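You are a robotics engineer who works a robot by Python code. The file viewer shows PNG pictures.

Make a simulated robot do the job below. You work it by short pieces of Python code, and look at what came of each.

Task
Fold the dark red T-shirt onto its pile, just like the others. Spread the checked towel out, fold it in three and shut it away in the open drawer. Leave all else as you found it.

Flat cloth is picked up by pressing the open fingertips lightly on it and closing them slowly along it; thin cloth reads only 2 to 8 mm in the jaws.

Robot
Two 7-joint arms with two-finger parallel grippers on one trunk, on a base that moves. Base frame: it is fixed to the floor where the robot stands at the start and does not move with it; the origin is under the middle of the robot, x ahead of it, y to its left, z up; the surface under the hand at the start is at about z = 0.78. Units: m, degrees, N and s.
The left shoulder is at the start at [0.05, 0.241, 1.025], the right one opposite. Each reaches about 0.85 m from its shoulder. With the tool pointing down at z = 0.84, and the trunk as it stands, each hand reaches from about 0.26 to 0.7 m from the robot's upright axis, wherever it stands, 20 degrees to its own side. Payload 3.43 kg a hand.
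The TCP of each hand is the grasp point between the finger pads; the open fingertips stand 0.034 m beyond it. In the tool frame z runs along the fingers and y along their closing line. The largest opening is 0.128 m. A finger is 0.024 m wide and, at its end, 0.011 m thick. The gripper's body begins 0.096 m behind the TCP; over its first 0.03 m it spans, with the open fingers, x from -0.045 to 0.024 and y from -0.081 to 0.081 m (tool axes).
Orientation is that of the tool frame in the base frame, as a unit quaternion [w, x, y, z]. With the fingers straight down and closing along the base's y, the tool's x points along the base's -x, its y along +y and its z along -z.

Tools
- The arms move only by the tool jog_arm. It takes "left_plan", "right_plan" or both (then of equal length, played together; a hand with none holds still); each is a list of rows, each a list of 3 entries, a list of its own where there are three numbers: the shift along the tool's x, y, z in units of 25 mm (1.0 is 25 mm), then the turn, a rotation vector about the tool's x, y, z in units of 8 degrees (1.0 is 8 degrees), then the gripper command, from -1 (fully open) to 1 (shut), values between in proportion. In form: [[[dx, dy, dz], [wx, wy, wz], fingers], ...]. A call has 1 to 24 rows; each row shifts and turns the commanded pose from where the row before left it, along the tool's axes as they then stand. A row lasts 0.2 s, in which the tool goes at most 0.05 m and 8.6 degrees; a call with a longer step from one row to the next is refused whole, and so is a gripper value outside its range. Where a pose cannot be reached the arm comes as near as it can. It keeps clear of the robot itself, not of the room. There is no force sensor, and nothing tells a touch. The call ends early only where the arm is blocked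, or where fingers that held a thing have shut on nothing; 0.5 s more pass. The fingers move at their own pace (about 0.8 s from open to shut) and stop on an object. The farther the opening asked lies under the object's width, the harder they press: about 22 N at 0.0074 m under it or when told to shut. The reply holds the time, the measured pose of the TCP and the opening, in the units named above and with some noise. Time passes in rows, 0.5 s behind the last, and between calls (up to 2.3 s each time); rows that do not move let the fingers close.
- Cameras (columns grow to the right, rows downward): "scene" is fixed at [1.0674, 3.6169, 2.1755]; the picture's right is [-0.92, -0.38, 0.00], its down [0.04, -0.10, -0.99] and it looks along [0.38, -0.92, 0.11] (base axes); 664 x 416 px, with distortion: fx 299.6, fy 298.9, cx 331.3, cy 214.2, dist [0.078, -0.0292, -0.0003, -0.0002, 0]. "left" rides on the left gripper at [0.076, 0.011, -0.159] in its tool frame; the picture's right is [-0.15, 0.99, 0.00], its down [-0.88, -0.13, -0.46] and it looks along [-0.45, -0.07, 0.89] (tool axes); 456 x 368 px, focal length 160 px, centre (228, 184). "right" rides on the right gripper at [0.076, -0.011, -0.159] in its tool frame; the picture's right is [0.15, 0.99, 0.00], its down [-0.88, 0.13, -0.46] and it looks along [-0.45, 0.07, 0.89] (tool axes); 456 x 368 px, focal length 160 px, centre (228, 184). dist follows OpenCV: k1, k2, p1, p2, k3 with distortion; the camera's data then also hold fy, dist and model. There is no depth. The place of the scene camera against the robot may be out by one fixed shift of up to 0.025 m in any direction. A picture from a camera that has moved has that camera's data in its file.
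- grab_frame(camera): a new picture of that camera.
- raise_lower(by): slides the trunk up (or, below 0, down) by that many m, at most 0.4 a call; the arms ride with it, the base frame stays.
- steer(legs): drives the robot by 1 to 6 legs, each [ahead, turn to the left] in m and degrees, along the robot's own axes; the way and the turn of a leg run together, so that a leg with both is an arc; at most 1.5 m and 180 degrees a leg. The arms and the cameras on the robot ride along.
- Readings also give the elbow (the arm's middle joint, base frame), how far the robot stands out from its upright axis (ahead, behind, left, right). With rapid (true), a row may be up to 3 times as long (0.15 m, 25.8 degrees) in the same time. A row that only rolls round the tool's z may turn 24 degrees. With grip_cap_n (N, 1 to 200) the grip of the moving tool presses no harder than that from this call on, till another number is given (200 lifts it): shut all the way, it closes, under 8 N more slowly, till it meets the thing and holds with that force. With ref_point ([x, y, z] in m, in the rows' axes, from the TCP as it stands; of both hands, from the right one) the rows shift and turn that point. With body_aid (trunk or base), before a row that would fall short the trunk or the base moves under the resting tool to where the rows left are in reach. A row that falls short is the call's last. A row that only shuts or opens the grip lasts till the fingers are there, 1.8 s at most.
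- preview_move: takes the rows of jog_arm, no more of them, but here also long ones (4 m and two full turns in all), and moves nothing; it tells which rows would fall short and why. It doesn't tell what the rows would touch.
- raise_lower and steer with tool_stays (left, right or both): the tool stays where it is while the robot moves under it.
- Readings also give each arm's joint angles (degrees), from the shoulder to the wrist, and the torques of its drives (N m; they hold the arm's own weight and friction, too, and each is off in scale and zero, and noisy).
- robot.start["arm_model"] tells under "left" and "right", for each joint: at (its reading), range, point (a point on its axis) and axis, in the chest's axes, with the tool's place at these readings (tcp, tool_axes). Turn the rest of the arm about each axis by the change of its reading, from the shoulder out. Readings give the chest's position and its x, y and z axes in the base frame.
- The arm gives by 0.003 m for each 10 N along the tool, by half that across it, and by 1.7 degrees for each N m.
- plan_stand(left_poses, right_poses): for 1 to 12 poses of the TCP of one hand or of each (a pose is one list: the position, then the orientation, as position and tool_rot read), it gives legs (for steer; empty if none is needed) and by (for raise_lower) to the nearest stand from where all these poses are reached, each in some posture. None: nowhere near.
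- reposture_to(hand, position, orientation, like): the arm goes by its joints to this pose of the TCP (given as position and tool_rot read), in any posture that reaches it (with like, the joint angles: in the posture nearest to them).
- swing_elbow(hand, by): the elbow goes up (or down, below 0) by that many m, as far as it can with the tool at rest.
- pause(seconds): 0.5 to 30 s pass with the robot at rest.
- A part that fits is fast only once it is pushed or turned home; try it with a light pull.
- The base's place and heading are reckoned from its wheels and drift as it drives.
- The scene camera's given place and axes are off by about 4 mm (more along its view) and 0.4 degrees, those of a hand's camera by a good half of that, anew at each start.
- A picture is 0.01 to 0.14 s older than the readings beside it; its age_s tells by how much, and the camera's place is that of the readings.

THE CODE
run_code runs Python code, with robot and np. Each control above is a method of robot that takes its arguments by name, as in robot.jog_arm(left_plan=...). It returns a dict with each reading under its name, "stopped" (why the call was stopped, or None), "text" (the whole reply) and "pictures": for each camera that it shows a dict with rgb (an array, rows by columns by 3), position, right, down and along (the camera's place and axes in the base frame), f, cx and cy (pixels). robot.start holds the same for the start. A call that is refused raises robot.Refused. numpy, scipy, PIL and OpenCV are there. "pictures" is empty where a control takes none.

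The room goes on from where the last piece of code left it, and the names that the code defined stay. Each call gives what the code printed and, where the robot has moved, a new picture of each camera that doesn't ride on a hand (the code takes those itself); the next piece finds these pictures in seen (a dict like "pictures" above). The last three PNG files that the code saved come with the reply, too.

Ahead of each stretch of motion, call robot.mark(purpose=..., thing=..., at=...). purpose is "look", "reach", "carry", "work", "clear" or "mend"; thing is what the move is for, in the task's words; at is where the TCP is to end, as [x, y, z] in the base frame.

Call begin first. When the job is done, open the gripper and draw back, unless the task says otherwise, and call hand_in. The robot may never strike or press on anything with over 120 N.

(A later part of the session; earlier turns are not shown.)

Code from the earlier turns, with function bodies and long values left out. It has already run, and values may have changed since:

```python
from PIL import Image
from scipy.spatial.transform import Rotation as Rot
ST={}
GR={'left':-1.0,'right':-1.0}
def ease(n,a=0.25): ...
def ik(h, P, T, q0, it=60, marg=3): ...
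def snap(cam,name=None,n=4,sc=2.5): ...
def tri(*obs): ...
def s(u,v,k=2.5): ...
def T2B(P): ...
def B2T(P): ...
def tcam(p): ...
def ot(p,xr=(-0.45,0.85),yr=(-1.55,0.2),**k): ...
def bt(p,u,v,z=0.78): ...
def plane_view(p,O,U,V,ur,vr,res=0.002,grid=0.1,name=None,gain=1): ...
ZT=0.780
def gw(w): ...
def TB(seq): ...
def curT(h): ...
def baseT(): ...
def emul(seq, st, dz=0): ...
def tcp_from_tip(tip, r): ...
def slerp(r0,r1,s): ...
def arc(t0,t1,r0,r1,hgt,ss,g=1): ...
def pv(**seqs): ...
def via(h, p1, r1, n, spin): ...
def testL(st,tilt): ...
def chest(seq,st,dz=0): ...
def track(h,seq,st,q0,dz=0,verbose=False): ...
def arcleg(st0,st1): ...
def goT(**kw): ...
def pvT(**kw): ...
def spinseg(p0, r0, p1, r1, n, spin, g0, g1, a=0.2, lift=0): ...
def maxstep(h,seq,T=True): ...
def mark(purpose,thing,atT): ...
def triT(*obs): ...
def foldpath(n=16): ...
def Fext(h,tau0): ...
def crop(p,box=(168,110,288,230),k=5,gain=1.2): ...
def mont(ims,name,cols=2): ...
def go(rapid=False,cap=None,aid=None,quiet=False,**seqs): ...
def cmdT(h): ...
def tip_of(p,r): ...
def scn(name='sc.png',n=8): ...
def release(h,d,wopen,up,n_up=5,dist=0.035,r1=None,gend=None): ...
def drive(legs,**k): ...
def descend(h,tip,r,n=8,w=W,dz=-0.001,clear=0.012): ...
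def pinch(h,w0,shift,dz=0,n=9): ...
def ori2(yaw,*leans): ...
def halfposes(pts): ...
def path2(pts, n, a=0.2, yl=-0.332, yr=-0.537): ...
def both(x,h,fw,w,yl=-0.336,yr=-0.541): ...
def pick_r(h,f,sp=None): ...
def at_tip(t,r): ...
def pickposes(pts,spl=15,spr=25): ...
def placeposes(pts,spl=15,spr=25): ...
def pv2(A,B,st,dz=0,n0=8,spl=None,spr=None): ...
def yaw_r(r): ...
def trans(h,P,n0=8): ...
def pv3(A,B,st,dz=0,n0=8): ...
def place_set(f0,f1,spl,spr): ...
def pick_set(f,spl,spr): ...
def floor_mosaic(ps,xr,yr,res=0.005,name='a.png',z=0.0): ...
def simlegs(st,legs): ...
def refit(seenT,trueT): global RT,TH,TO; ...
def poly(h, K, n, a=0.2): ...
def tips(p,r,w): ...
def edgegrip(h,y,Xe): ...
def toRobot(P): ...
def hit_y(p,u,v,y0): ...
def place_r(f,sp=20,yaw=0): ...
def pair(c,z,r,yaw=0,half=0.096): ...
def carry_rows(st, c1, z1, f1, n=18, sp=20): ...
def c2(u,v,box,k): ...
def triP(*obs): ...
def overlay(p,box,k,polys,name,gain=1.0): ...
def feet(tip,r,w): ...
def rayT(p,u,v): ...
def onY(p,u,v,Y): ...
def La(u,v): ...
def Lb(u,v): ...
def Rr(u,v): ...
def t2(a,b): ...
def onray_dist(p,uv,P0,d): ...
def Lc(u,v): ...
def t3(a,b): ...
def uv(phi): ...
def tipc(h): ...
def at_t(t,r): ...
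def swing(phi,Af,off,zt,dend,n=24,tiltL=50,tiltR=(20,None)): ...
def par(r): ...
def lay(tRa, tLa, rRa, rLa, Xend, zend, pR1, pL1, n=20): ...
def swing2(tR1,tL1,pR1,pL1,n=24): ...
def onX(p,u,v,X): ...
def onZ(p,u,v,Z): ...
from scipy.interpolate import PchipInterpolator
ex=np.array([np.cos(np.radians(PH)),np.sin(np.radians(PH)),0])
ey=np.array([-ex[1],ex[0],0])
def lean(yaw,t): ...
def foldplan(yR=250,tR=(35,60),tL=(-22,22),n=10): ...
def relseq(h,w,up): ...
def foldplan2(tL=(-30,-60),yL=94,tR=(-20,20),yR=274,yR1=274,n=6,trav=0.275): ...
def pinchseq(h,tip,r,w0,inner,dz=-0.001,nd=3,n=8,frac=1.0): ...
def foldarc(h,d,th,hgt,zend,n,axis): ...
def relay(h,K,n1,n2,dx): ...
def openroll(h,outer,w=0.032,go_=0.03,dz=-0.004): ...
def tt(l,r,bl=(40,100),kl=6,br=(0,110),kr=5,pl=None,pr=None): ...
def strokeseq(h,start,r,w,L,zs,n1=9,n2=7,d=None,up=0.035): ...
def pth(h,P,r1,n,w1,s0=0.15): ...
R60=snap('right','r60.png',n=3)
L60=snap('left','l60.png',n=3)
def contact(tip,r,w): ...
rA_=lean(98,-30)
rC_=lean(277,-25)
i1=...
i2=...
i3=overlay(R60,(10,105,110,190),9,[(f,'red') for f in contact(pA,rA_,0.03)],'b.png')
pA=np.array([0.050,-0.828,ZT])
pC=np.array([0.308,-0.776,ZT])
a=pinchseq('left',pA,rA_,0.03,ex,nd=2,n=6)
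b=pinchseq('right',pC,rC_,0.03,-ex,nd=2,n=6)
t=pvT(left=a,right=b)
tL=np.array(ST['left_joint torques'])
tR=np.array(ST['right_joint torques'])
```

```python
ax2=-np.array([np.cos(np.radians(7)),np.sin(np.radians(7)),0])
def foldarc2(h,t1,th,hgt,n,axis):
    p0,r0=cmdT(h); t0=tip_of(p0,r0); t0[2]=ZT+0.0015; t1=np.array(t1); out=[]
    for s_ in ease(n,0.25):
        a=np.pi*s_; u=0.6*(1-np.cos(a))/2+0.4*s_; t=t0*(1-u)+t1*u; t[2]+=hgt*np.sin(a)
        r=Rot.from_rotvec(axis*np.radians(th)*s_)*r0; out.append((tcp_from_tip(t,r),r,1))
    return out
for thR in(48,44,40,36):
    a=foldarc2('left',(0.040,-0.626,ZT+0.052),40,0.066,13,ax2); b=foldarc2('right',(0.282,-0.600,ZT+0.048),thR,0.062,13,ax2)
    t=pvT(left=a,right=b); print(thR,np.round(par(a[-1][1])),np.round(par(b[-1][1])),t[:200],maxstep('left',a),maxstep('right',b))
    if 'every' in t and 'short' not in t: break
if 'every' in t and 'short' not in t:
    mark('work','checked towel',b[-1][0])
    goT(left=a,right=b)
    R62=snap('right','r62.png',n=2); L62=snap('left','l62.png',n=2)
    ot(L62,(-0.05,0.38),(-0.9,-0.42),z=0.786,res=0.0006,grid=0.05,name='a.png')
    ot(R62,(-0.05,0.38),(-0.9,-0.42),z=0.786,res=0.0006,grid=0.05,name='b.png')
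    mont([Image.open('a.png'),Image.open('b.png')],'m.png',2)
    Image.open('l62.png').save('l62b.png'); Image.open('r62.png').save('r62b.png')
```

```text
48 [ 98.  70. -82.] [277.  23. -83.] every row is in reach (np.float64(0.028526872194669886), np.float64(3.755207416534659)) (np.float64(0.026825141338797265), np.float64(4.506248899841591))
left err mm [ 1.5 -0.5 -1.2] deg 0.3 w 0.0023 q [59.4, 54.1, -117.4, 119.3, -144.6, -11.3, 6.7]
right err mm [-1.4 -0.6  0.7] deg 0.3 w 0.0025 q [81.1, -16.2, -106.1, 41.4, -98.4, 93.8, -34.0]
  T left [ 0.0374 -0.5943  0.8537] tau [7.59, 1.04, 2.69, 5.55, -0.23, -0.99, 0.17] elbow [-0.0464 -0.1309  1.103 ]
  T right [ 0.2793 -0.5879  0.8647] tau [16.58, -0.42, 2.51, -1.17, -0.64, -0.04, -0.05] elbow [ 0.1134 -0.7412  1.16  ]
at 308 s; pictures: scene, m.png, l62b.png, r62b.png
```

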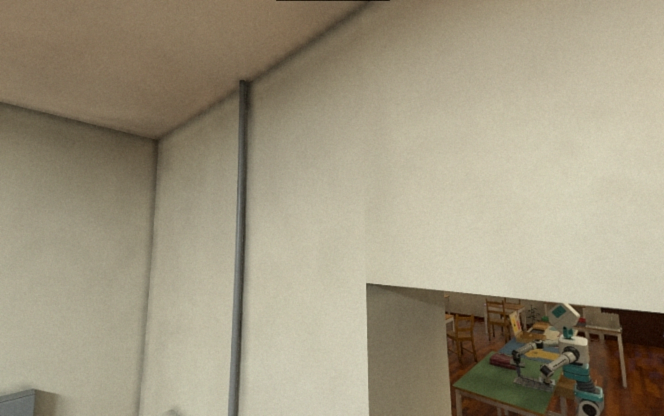

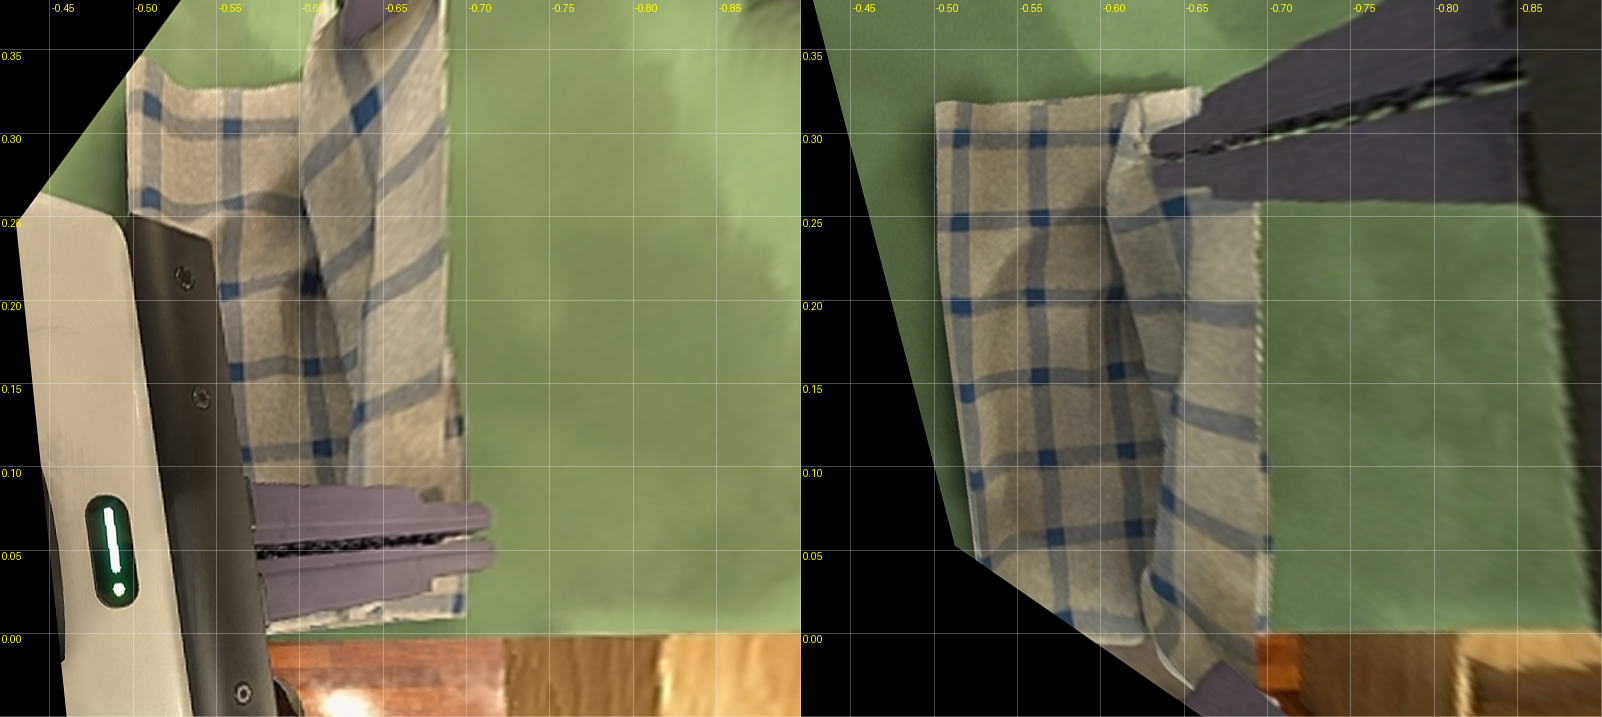

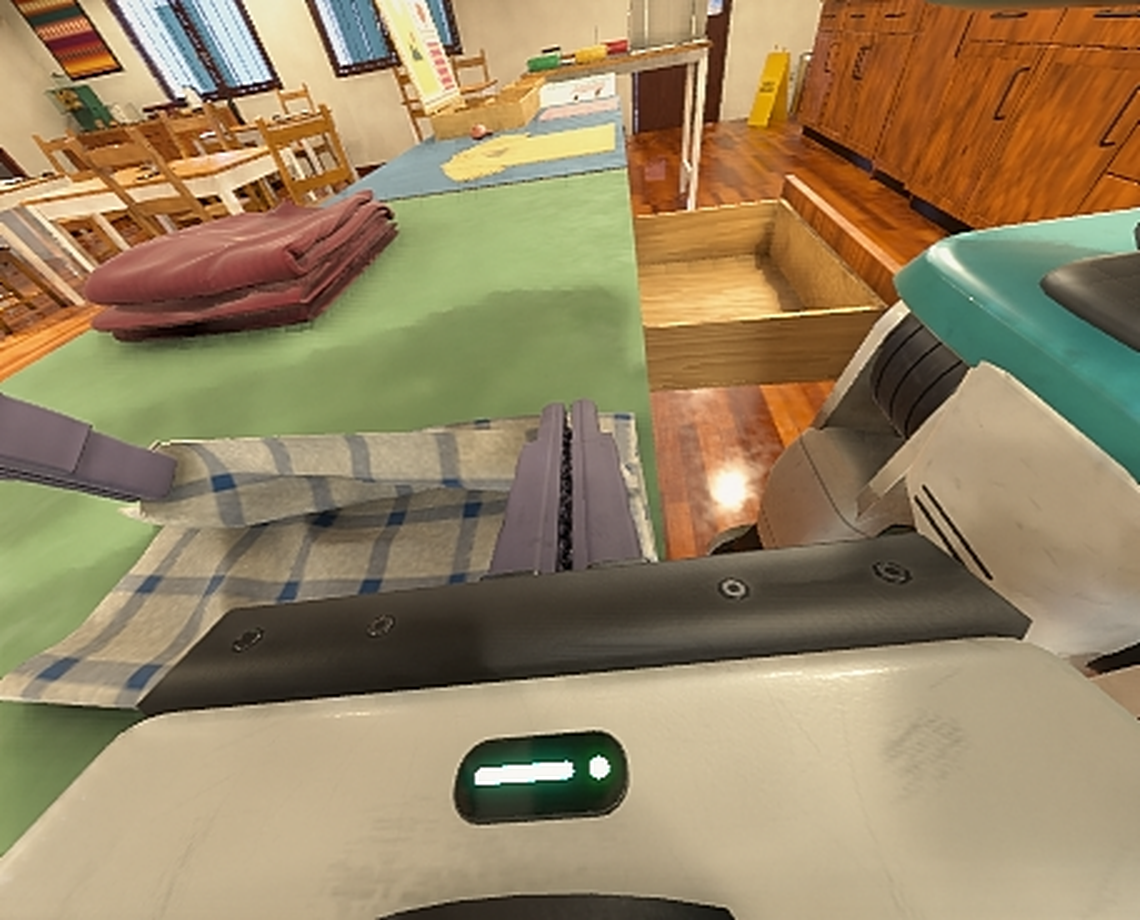

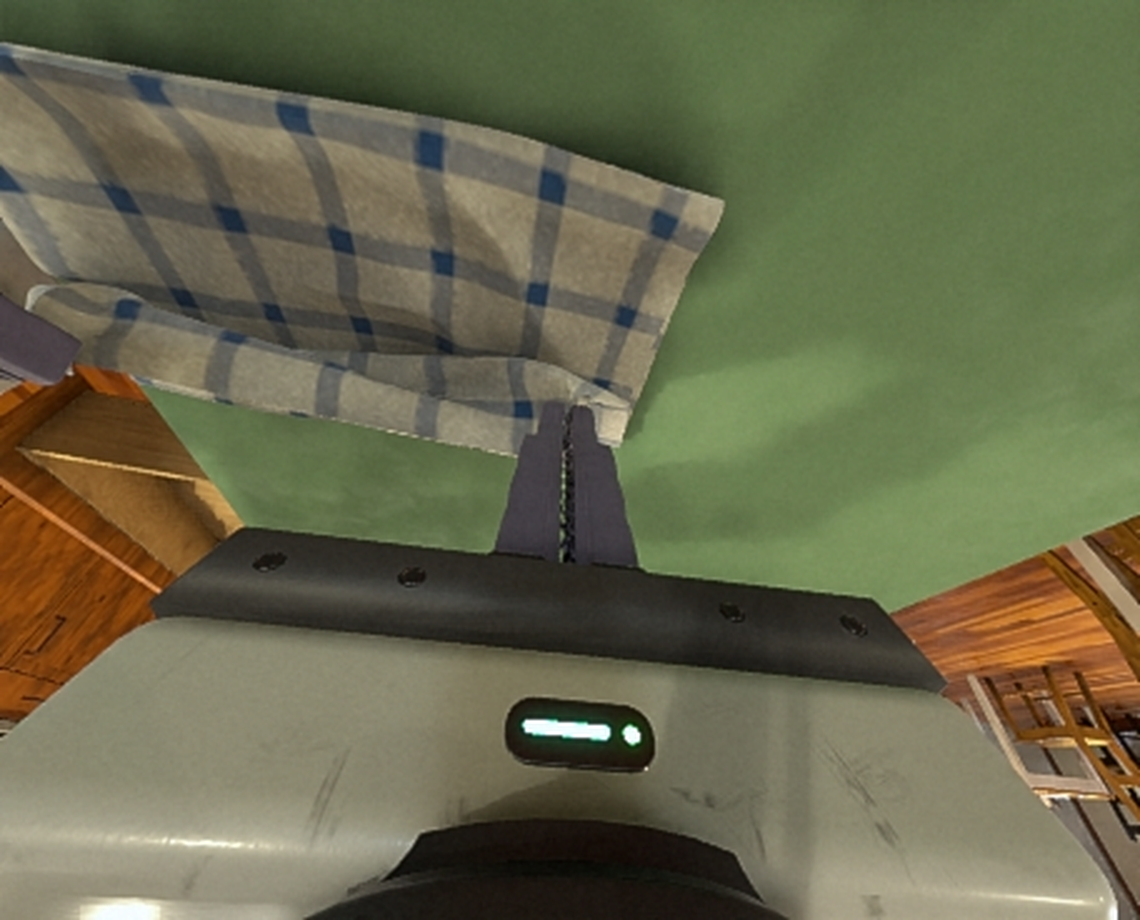

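```python
pl,rl=cmdT('left'); pr,rr=cmdT('right')
a=[];b=[]
for f_,g in((0.35,1),(0.8,1),(1,1),(1.05,gw(0.04)),(1.25,gw(0.04)),(1.5,gw(0.04))):
    a.append((pl+ey*0.021*f_+[-0.002*f_,0,-0.004*min(f_,1)],rl,g)); b.append((pr+ey*0.003*f_+[0,0,-0.001*min(f_,1)],rr,g))
t=pvT(left=a,right=b); print(t)
if 'every' in t and 'short' not in t:
    mark('work','checked towel',a[-1][0])
    goT(left=a,right=b)
    R63=snap('right','r63.png',n=2); L63=snap('left','l63.png',n=2)
    ot(L63,(-0.05,0.38),(-0.9,-0.42),z=0.786,res=0.0006,grid=0.05,name='a.png')
    ot(R63,(-0.05,0.38),(-0.9,-0.42),z=0.786,res=0.0006,grid=0.05,name='b.png')
    mont([Image.open('a.png'),Image.open('b.png')],'m.png',2)
    Image.open('l63.png').save('l63b.png'); Image.open('r63.png').save('r63b.png')
```

```text
every row is in reach
left err mm [-0.1 -0.4 -1.4] deg 0.5 w 0.0403 q [63.6, 58.0, -123.9, 119.0, -147.5, -16.8, 8.1]
right err mm [-0.5 -1.2 -0.2] deg 0.4 w 0.0399 q [80.7, -17.3, -106.3, 39.5, -98.5, 93.5, -35.2]
  T left [ 0.0306 -0.5633  0.8495] tau [7.79, 1.42, 3.42, 3.91, -0.06, -1.05, 0.15] elbow [-0.0561 -0.1183  1.121 ]
  T right [ 0.28   -0.5836  0.8628] tau [15.59, -1.01, 2.5, -0.51, -0.14, 0.39, 0.02] elbow [ 0.1102 -0.7349  1.158 ]
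at 310 s; pictures: scene, m.png, l63b.png, r63b.png
```

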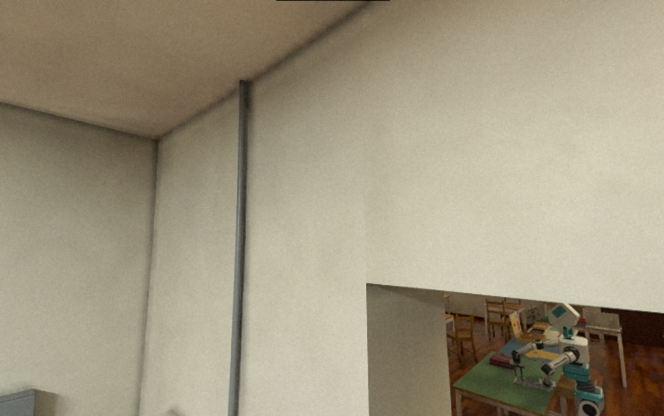

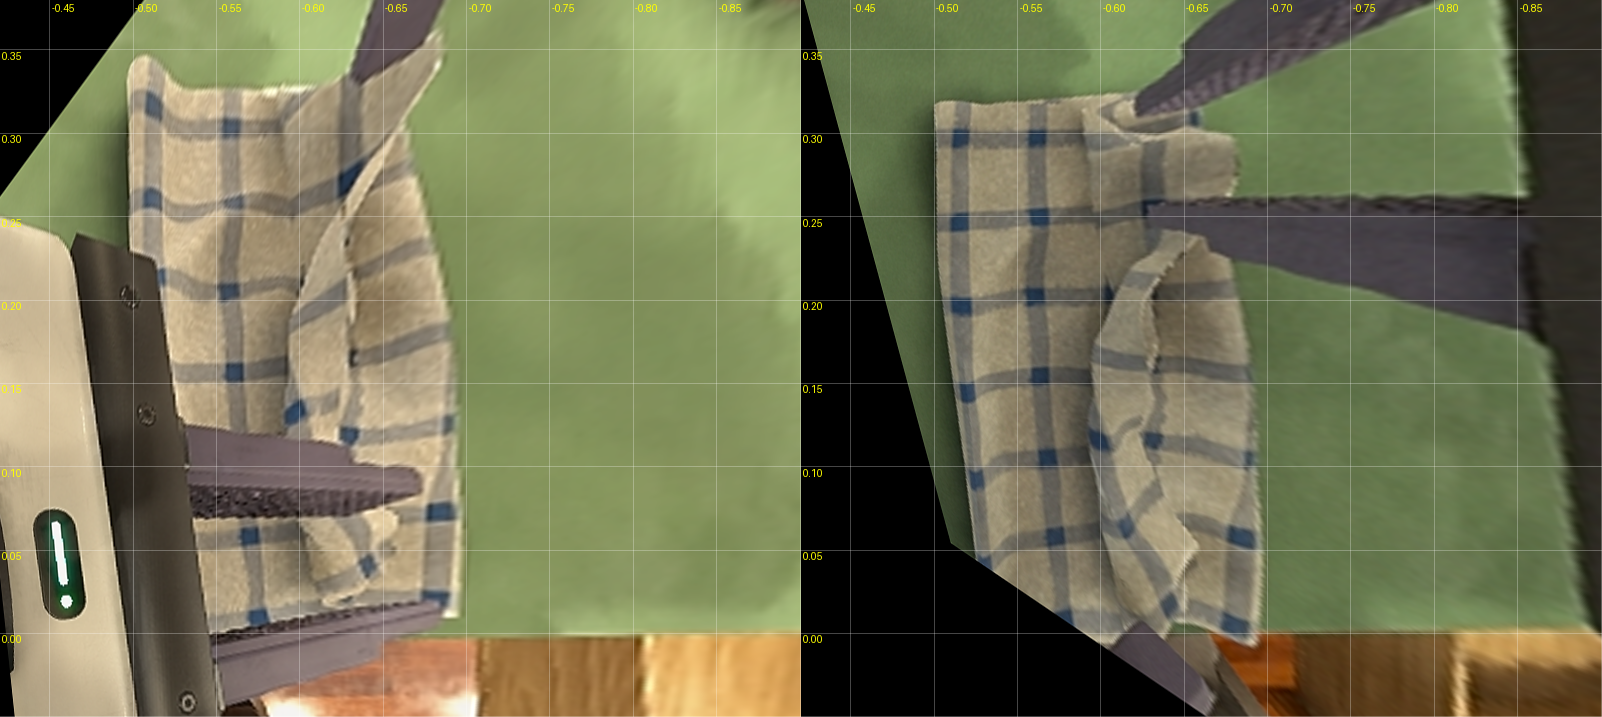

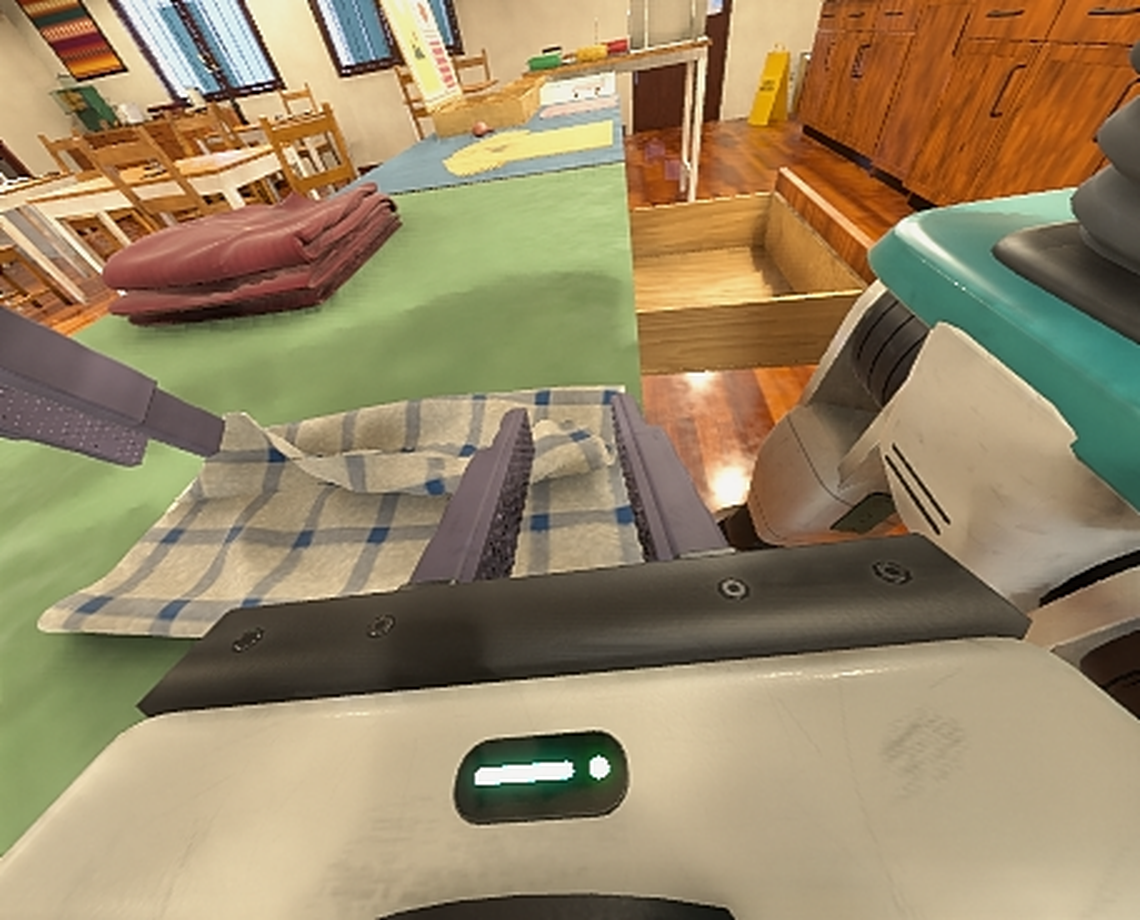

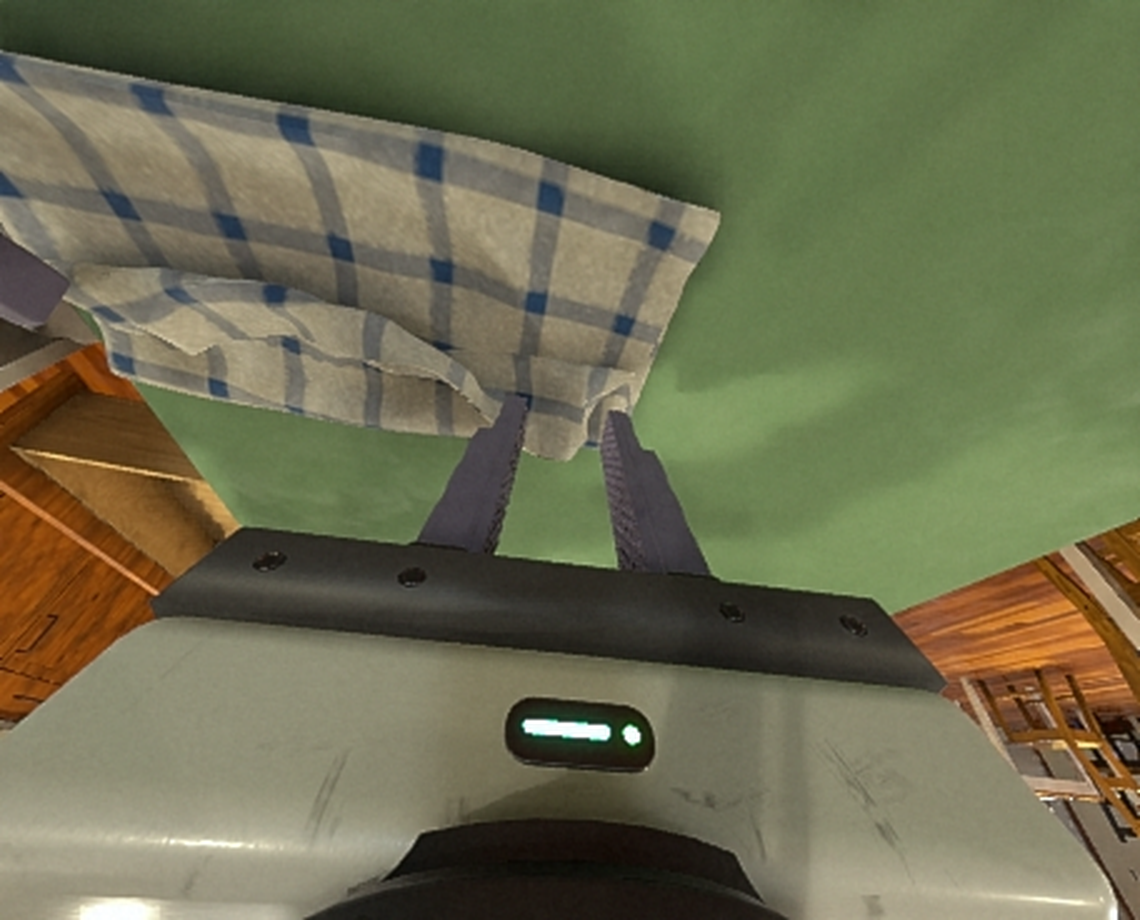

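```python
L63=snap('left',n=4); R63=snap('right',n=4)
crop(L63,(50,140,270,230),7,1.1).save('c.png'); crop(R63,(10,90,270,200),6,1.3).save('c2.png')
print(tip_of(*curT('left')),tip_of(*curT('right')),B2T(L63['position']),B2T(R63['position']))
```

```text
[ 0.0351 -0.5949  0.8266] [ 0.2815 -0.5968  0.8268] [ 0.0036 -0.4436  0.9755] [ 0.2518 -0.4538  0.9797]
at 310 s; pictures: c.png, c2.png
```

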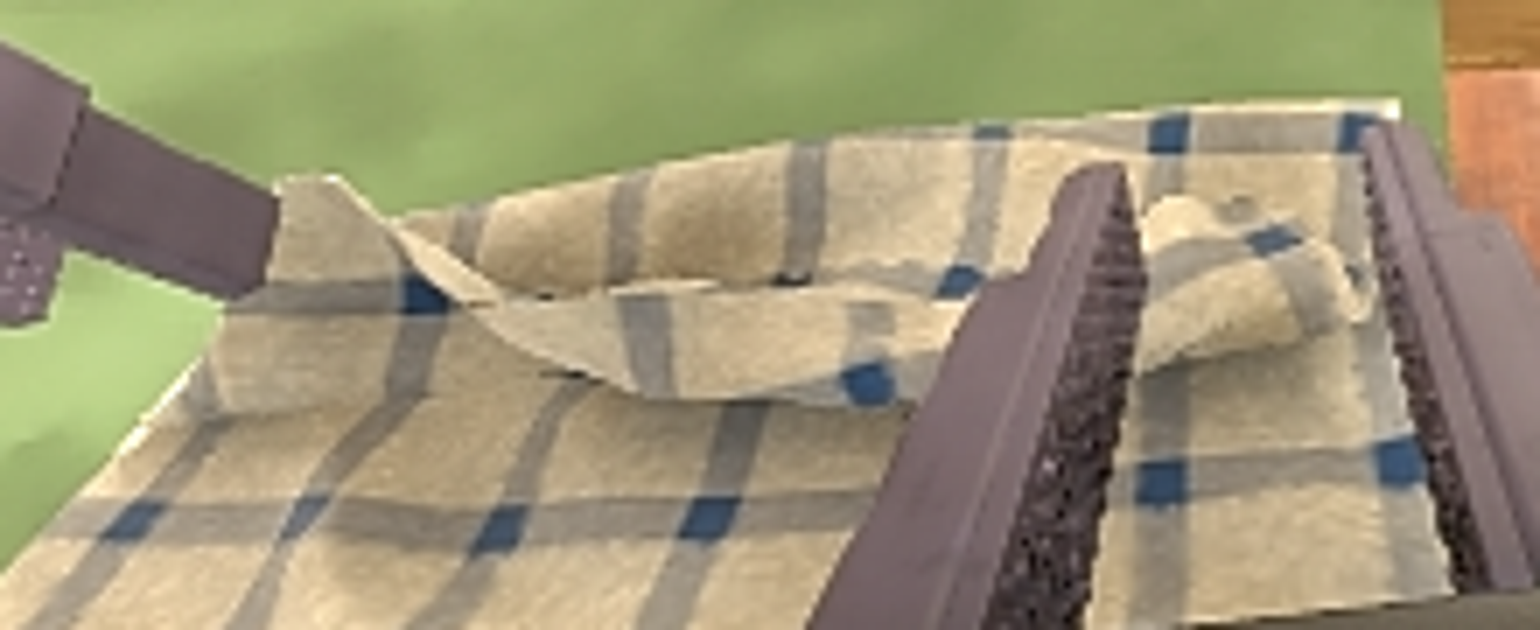

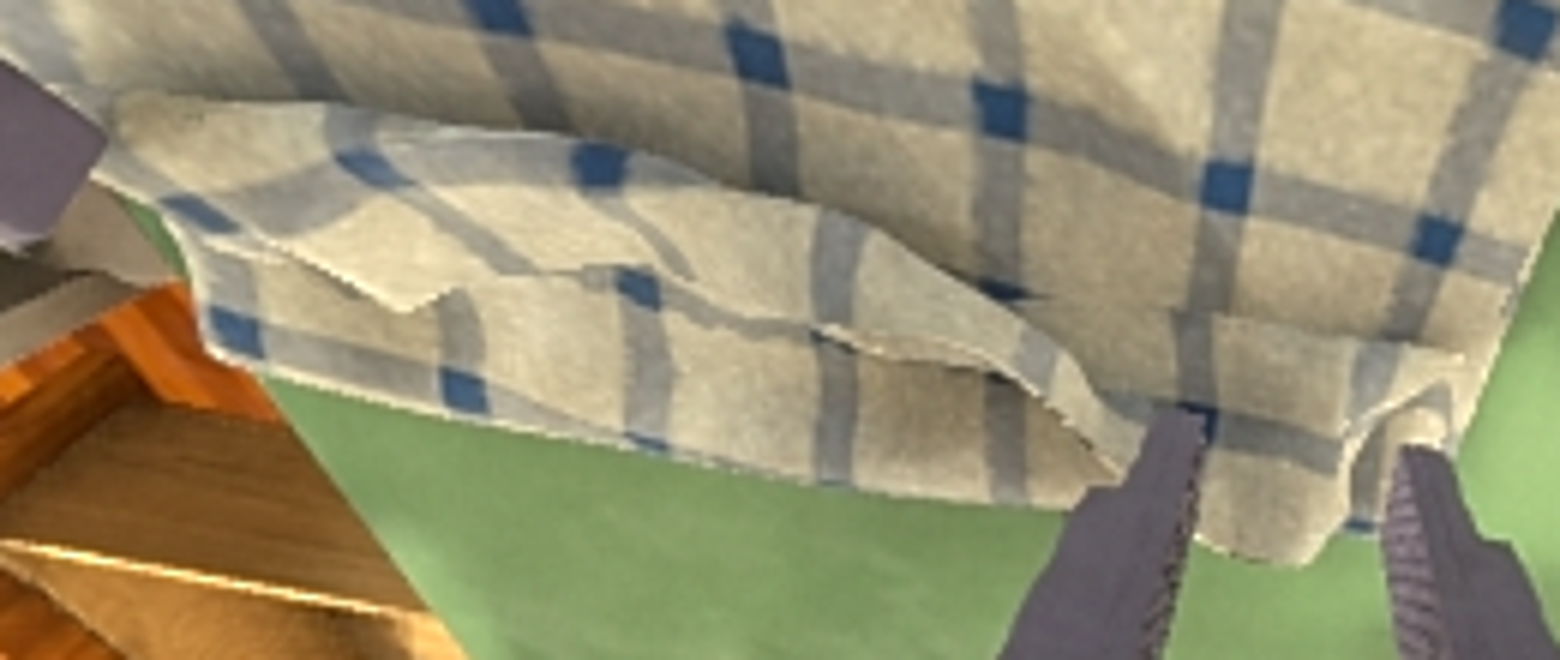

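```python
e7=np.array([-np.sin(np.radians(6)),np.cos(np.radians(6)),0])
def pth2(h,P,r1,n,w1,a=0.25):
    p0,r0=cmdT(h); P=np.array([tip_of(p0,r0)]+list(P)); dd=np.r_[0,np.cumsum(np.linalg.norm(np.diff(P,axis=0),axis=1))]; f=PchipInterpolator(dd/dd[-1],P); out=[]
    for s_,k in zip(ease(n,a),ease(n,0.1)):
        rr=slerp(r0,r1,k); out.append((tcp_from_tip(f(s_),rr),rr,GR[h]+(gw(w1)-GR[h])*k))
    return out
rLs=lean(97,-4); rRs=lean(277,4)
sL=np.array([0.070,-0.676,ZT]); sR=np.array([0.262,-0.672,ZT])
a=pth2('left',[np.array([0.05,-0.635,0.838]),sL+[0,0.002,0.04],sL+[0,0,0.014]],rLs,9,0.045)
b=pth2('right',[np.array([0.279,-0.61,0.85]),np.array([0.268,-0.655,0.853]),sR+[0,-0.004,0.045],sR+[0,0,0.026]],rRs,9,0.055)
for (yl,zl),(yr,zr) in zip([(0,0.007),(0.008,0.006),(0.022,0.006),(0.038,0.006),(0.054,0.006),(0.07,0.006),(0.08,0.0062)],[(0.006,0.02),(0.018,0.016),(0.032,0.011),(0.046,0.008),(0.06,0.007),(0.073,0.007),(0.082,0.007)]):
    a.append((tcp_from_tip(sL+e7*yl+[0,0,zl],rLs),rLs,gw(0.045))); b.append((tcp_from_tip(sR+e7*yr+[0,0,zr],rRs),rRs,gw(0.055)))
t=pvT(left=a,right=b); print(t,maxstep('left',a),maxstep('right',b))
if 'every' in t and 'short' not in t:
    mark('work','checked towel',b[-1][0])
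    goT(left=a,right=b)
    R64=snap('right',n=2); L64=snap('left',n=2)
    ot(L64,(-0.05,0.38),(-0.8,-0.42),z=0.786,res=0.0006,grid=0.05,name='a.png')
    ot(R64,(-0.05,0.38),(-0.8,-0.42),z=0.786,res=0.0006,grid=0.05,name='b.png')
    mont([Image.open('a.png'),Image.open('b.png')],'m.png',2)
    crop(L64,(0,60,300,235),5,1.0).save('c.png'); crop(R64,(0,60,300,240),5,1.1).save('c2.png')
```

```text
every row is in reach (np.float64(0.022486736104814792), np.float64(7.905232921044342)) (np.float64(0.02049829564315791), np.float64(2.275517231054827))
left err mm [ 0.3 -0.8 -1.2] deg 0.3 w 0.0433 q [82.3, 15.0, -114.0, 115.7, -110.5, 66.7, 19.8]
right err mm [-1.  -1.1 -0.1] deg 0.3 w 0.0538 q [77.4, 2.1, -101.0, 66.5, -99.2, 78.4, -26.8]
  T left [ 0.0618 -0.5947  0.8198] tau [11.66, -0.64, 5.14, 1.84, -0.07, 0.02, 0.1] elbow [ 0.1001 -0.3002  1.162 ]
  T right [ 0.2525 -0.5894  0.8217] tau [15.17, -0.84, 4.67, 0.72, -0.01, -0.09, 0.03] elbow [ 0.1329 -0.8371  1.139 ]
at 313 s; pictures: scene, m.png, c.png, c2.png
```

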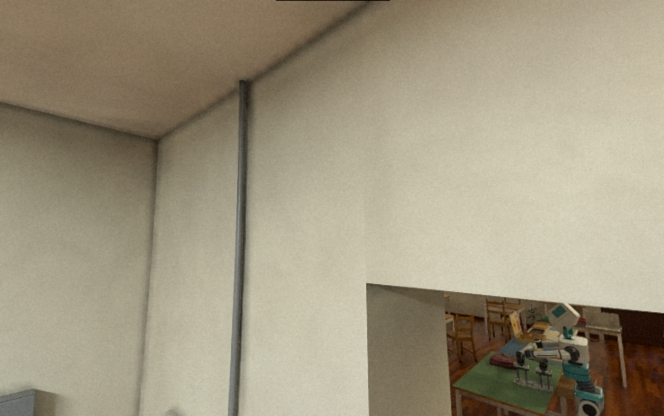

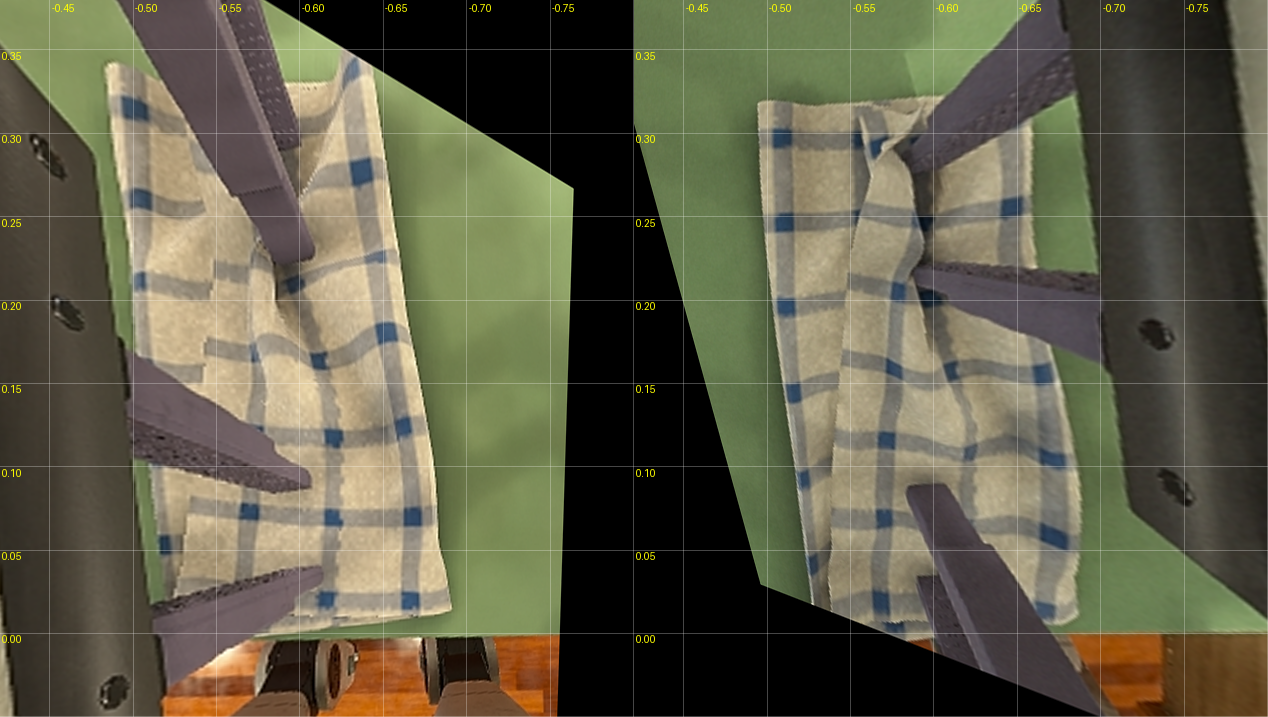

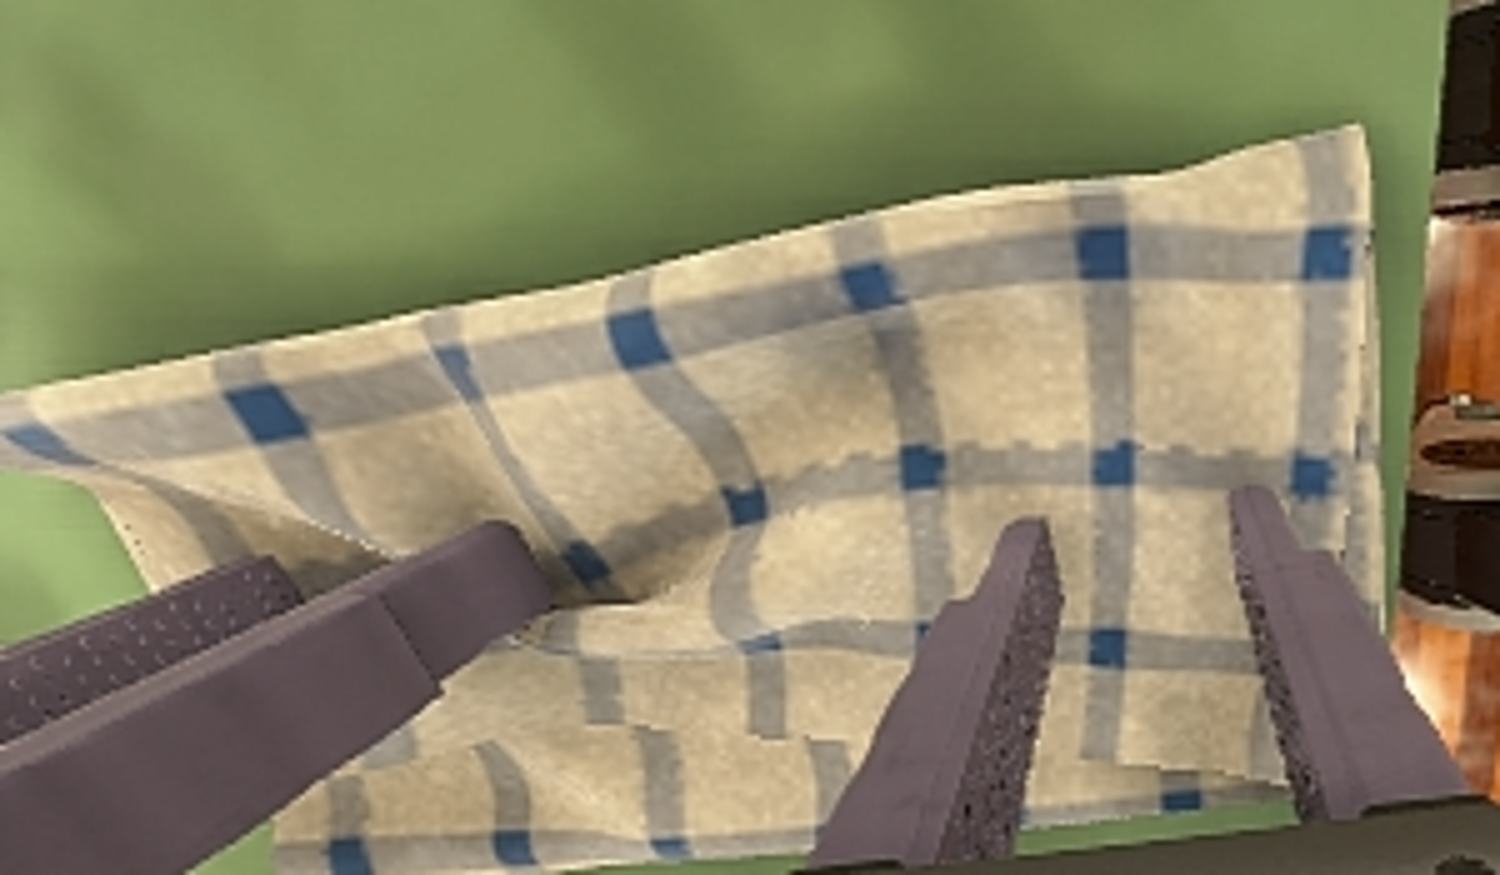

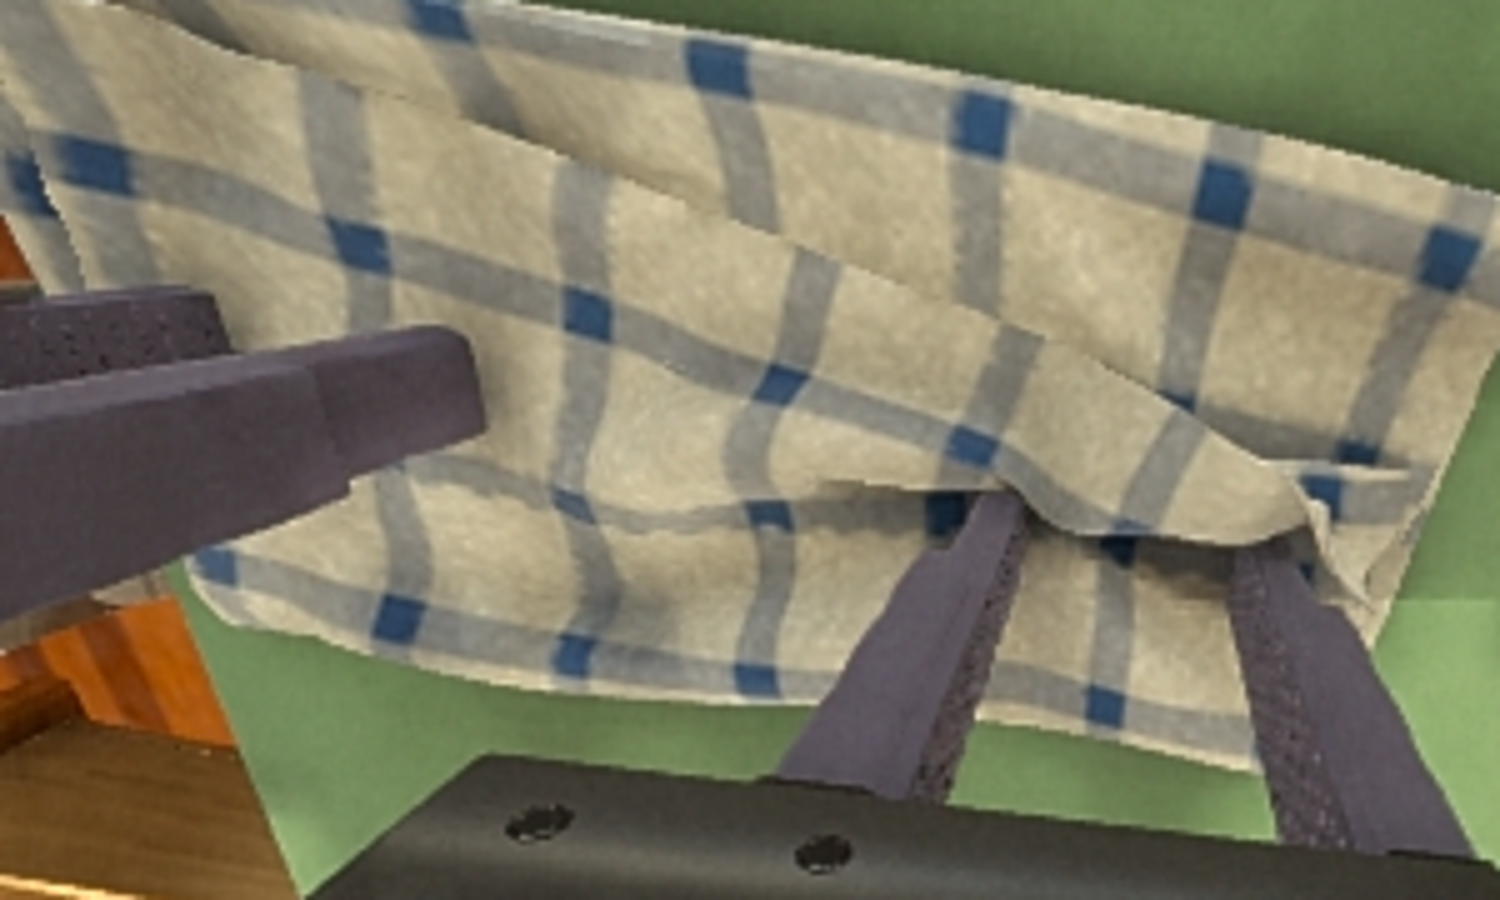

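```python
tl=tip_of(*cmdT('left')); tr=tip_of(*cmdT('right'))
rLp=lean(97,-8); rRp=lean(277,0)
a=[];b=[]
for k,((yl,zl),(yr,zr,xr)) in enumerate(zip([(0.003,0.004),(0.009,0.012),(0.017,0.022),(0.024,0.03),(0.028,0.034),(0.028,0.034),(0.028,0.034)],[(0.006,0,0.001),(0.018,0,0.004),(0.033,0.001,0.008),(0.048,0.003,0.012),(0.061,0.008,0.015),(0.07,0.018,0.016),(0.072,0.03,0.016)])):
    rl=slerp(rLs,rLp,min(1,(k+1)/5)); rr=slerp(rRs,rRp,(k+1)/7)
    a.append((tcp_from_tip(tl+e7*yl+[0,0,zl],rl),rl,gw(0.045))); b.append((tcp_from_tip(tr+e7*yr+[xr,0,zr],rr),rr,gw(0.055)))
t=pvT(left=a,right=b); print(t)
if 'every' in t and 'short' not in t:
    mark('work','checked towel',b[-1][0])
    goT(left=a,right=b)
    R65=snap('right',n=3); L65=snap('left',n=3)
    ot(L65,(-0.05,0.38),(-0.8,-0.42),z=0.786,res=0.0006,grid=0.05,name='a.png')
    ot(R65,(-0.05,0.38),(-0.8,-0.42),z=0.786,res=0.0006,grid=0.05,name='b.png')
    mont([Image.open('a.png'),Image.open('b.png')],'m.png',2)
    crop(L65,(0,60,300,235),5,1.0).save('c.png'); crop(R65,(0,80,300,260),5,1.1).save('c2.png')
```

```text
every row is in reach
left err mm [-0.1 -0.7 -1. ] deg 0.1 w 0.0433 q [86.1, 25.2, -112.4, 125.0, -109.9, 65.2, 17.8]
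right err mm [-1.2 -0.7  0.5] deg 0.4 w 0.0538 q [78.4, -8.4, -97.1, 53.3, -96.2, 79.1, -30.9]
  T left [ 0.0583 -0.5646  0.8545] tau [11.04, -0.64, 4.85, 1.52, -0.15, -0.09, 0.11] elbow [ 0.0834 -0.2488  1.183 ]
  T right [ 0.261  -0.5199  0.8515] tau [15.39, -1.97, 4.23, -0.01, 0.18, 0.07, -0.09] elbow [ 0.1249 -0.7806  1.147 ]
at 315 s; pictures: scene, m.png, c.png, c2.png
```

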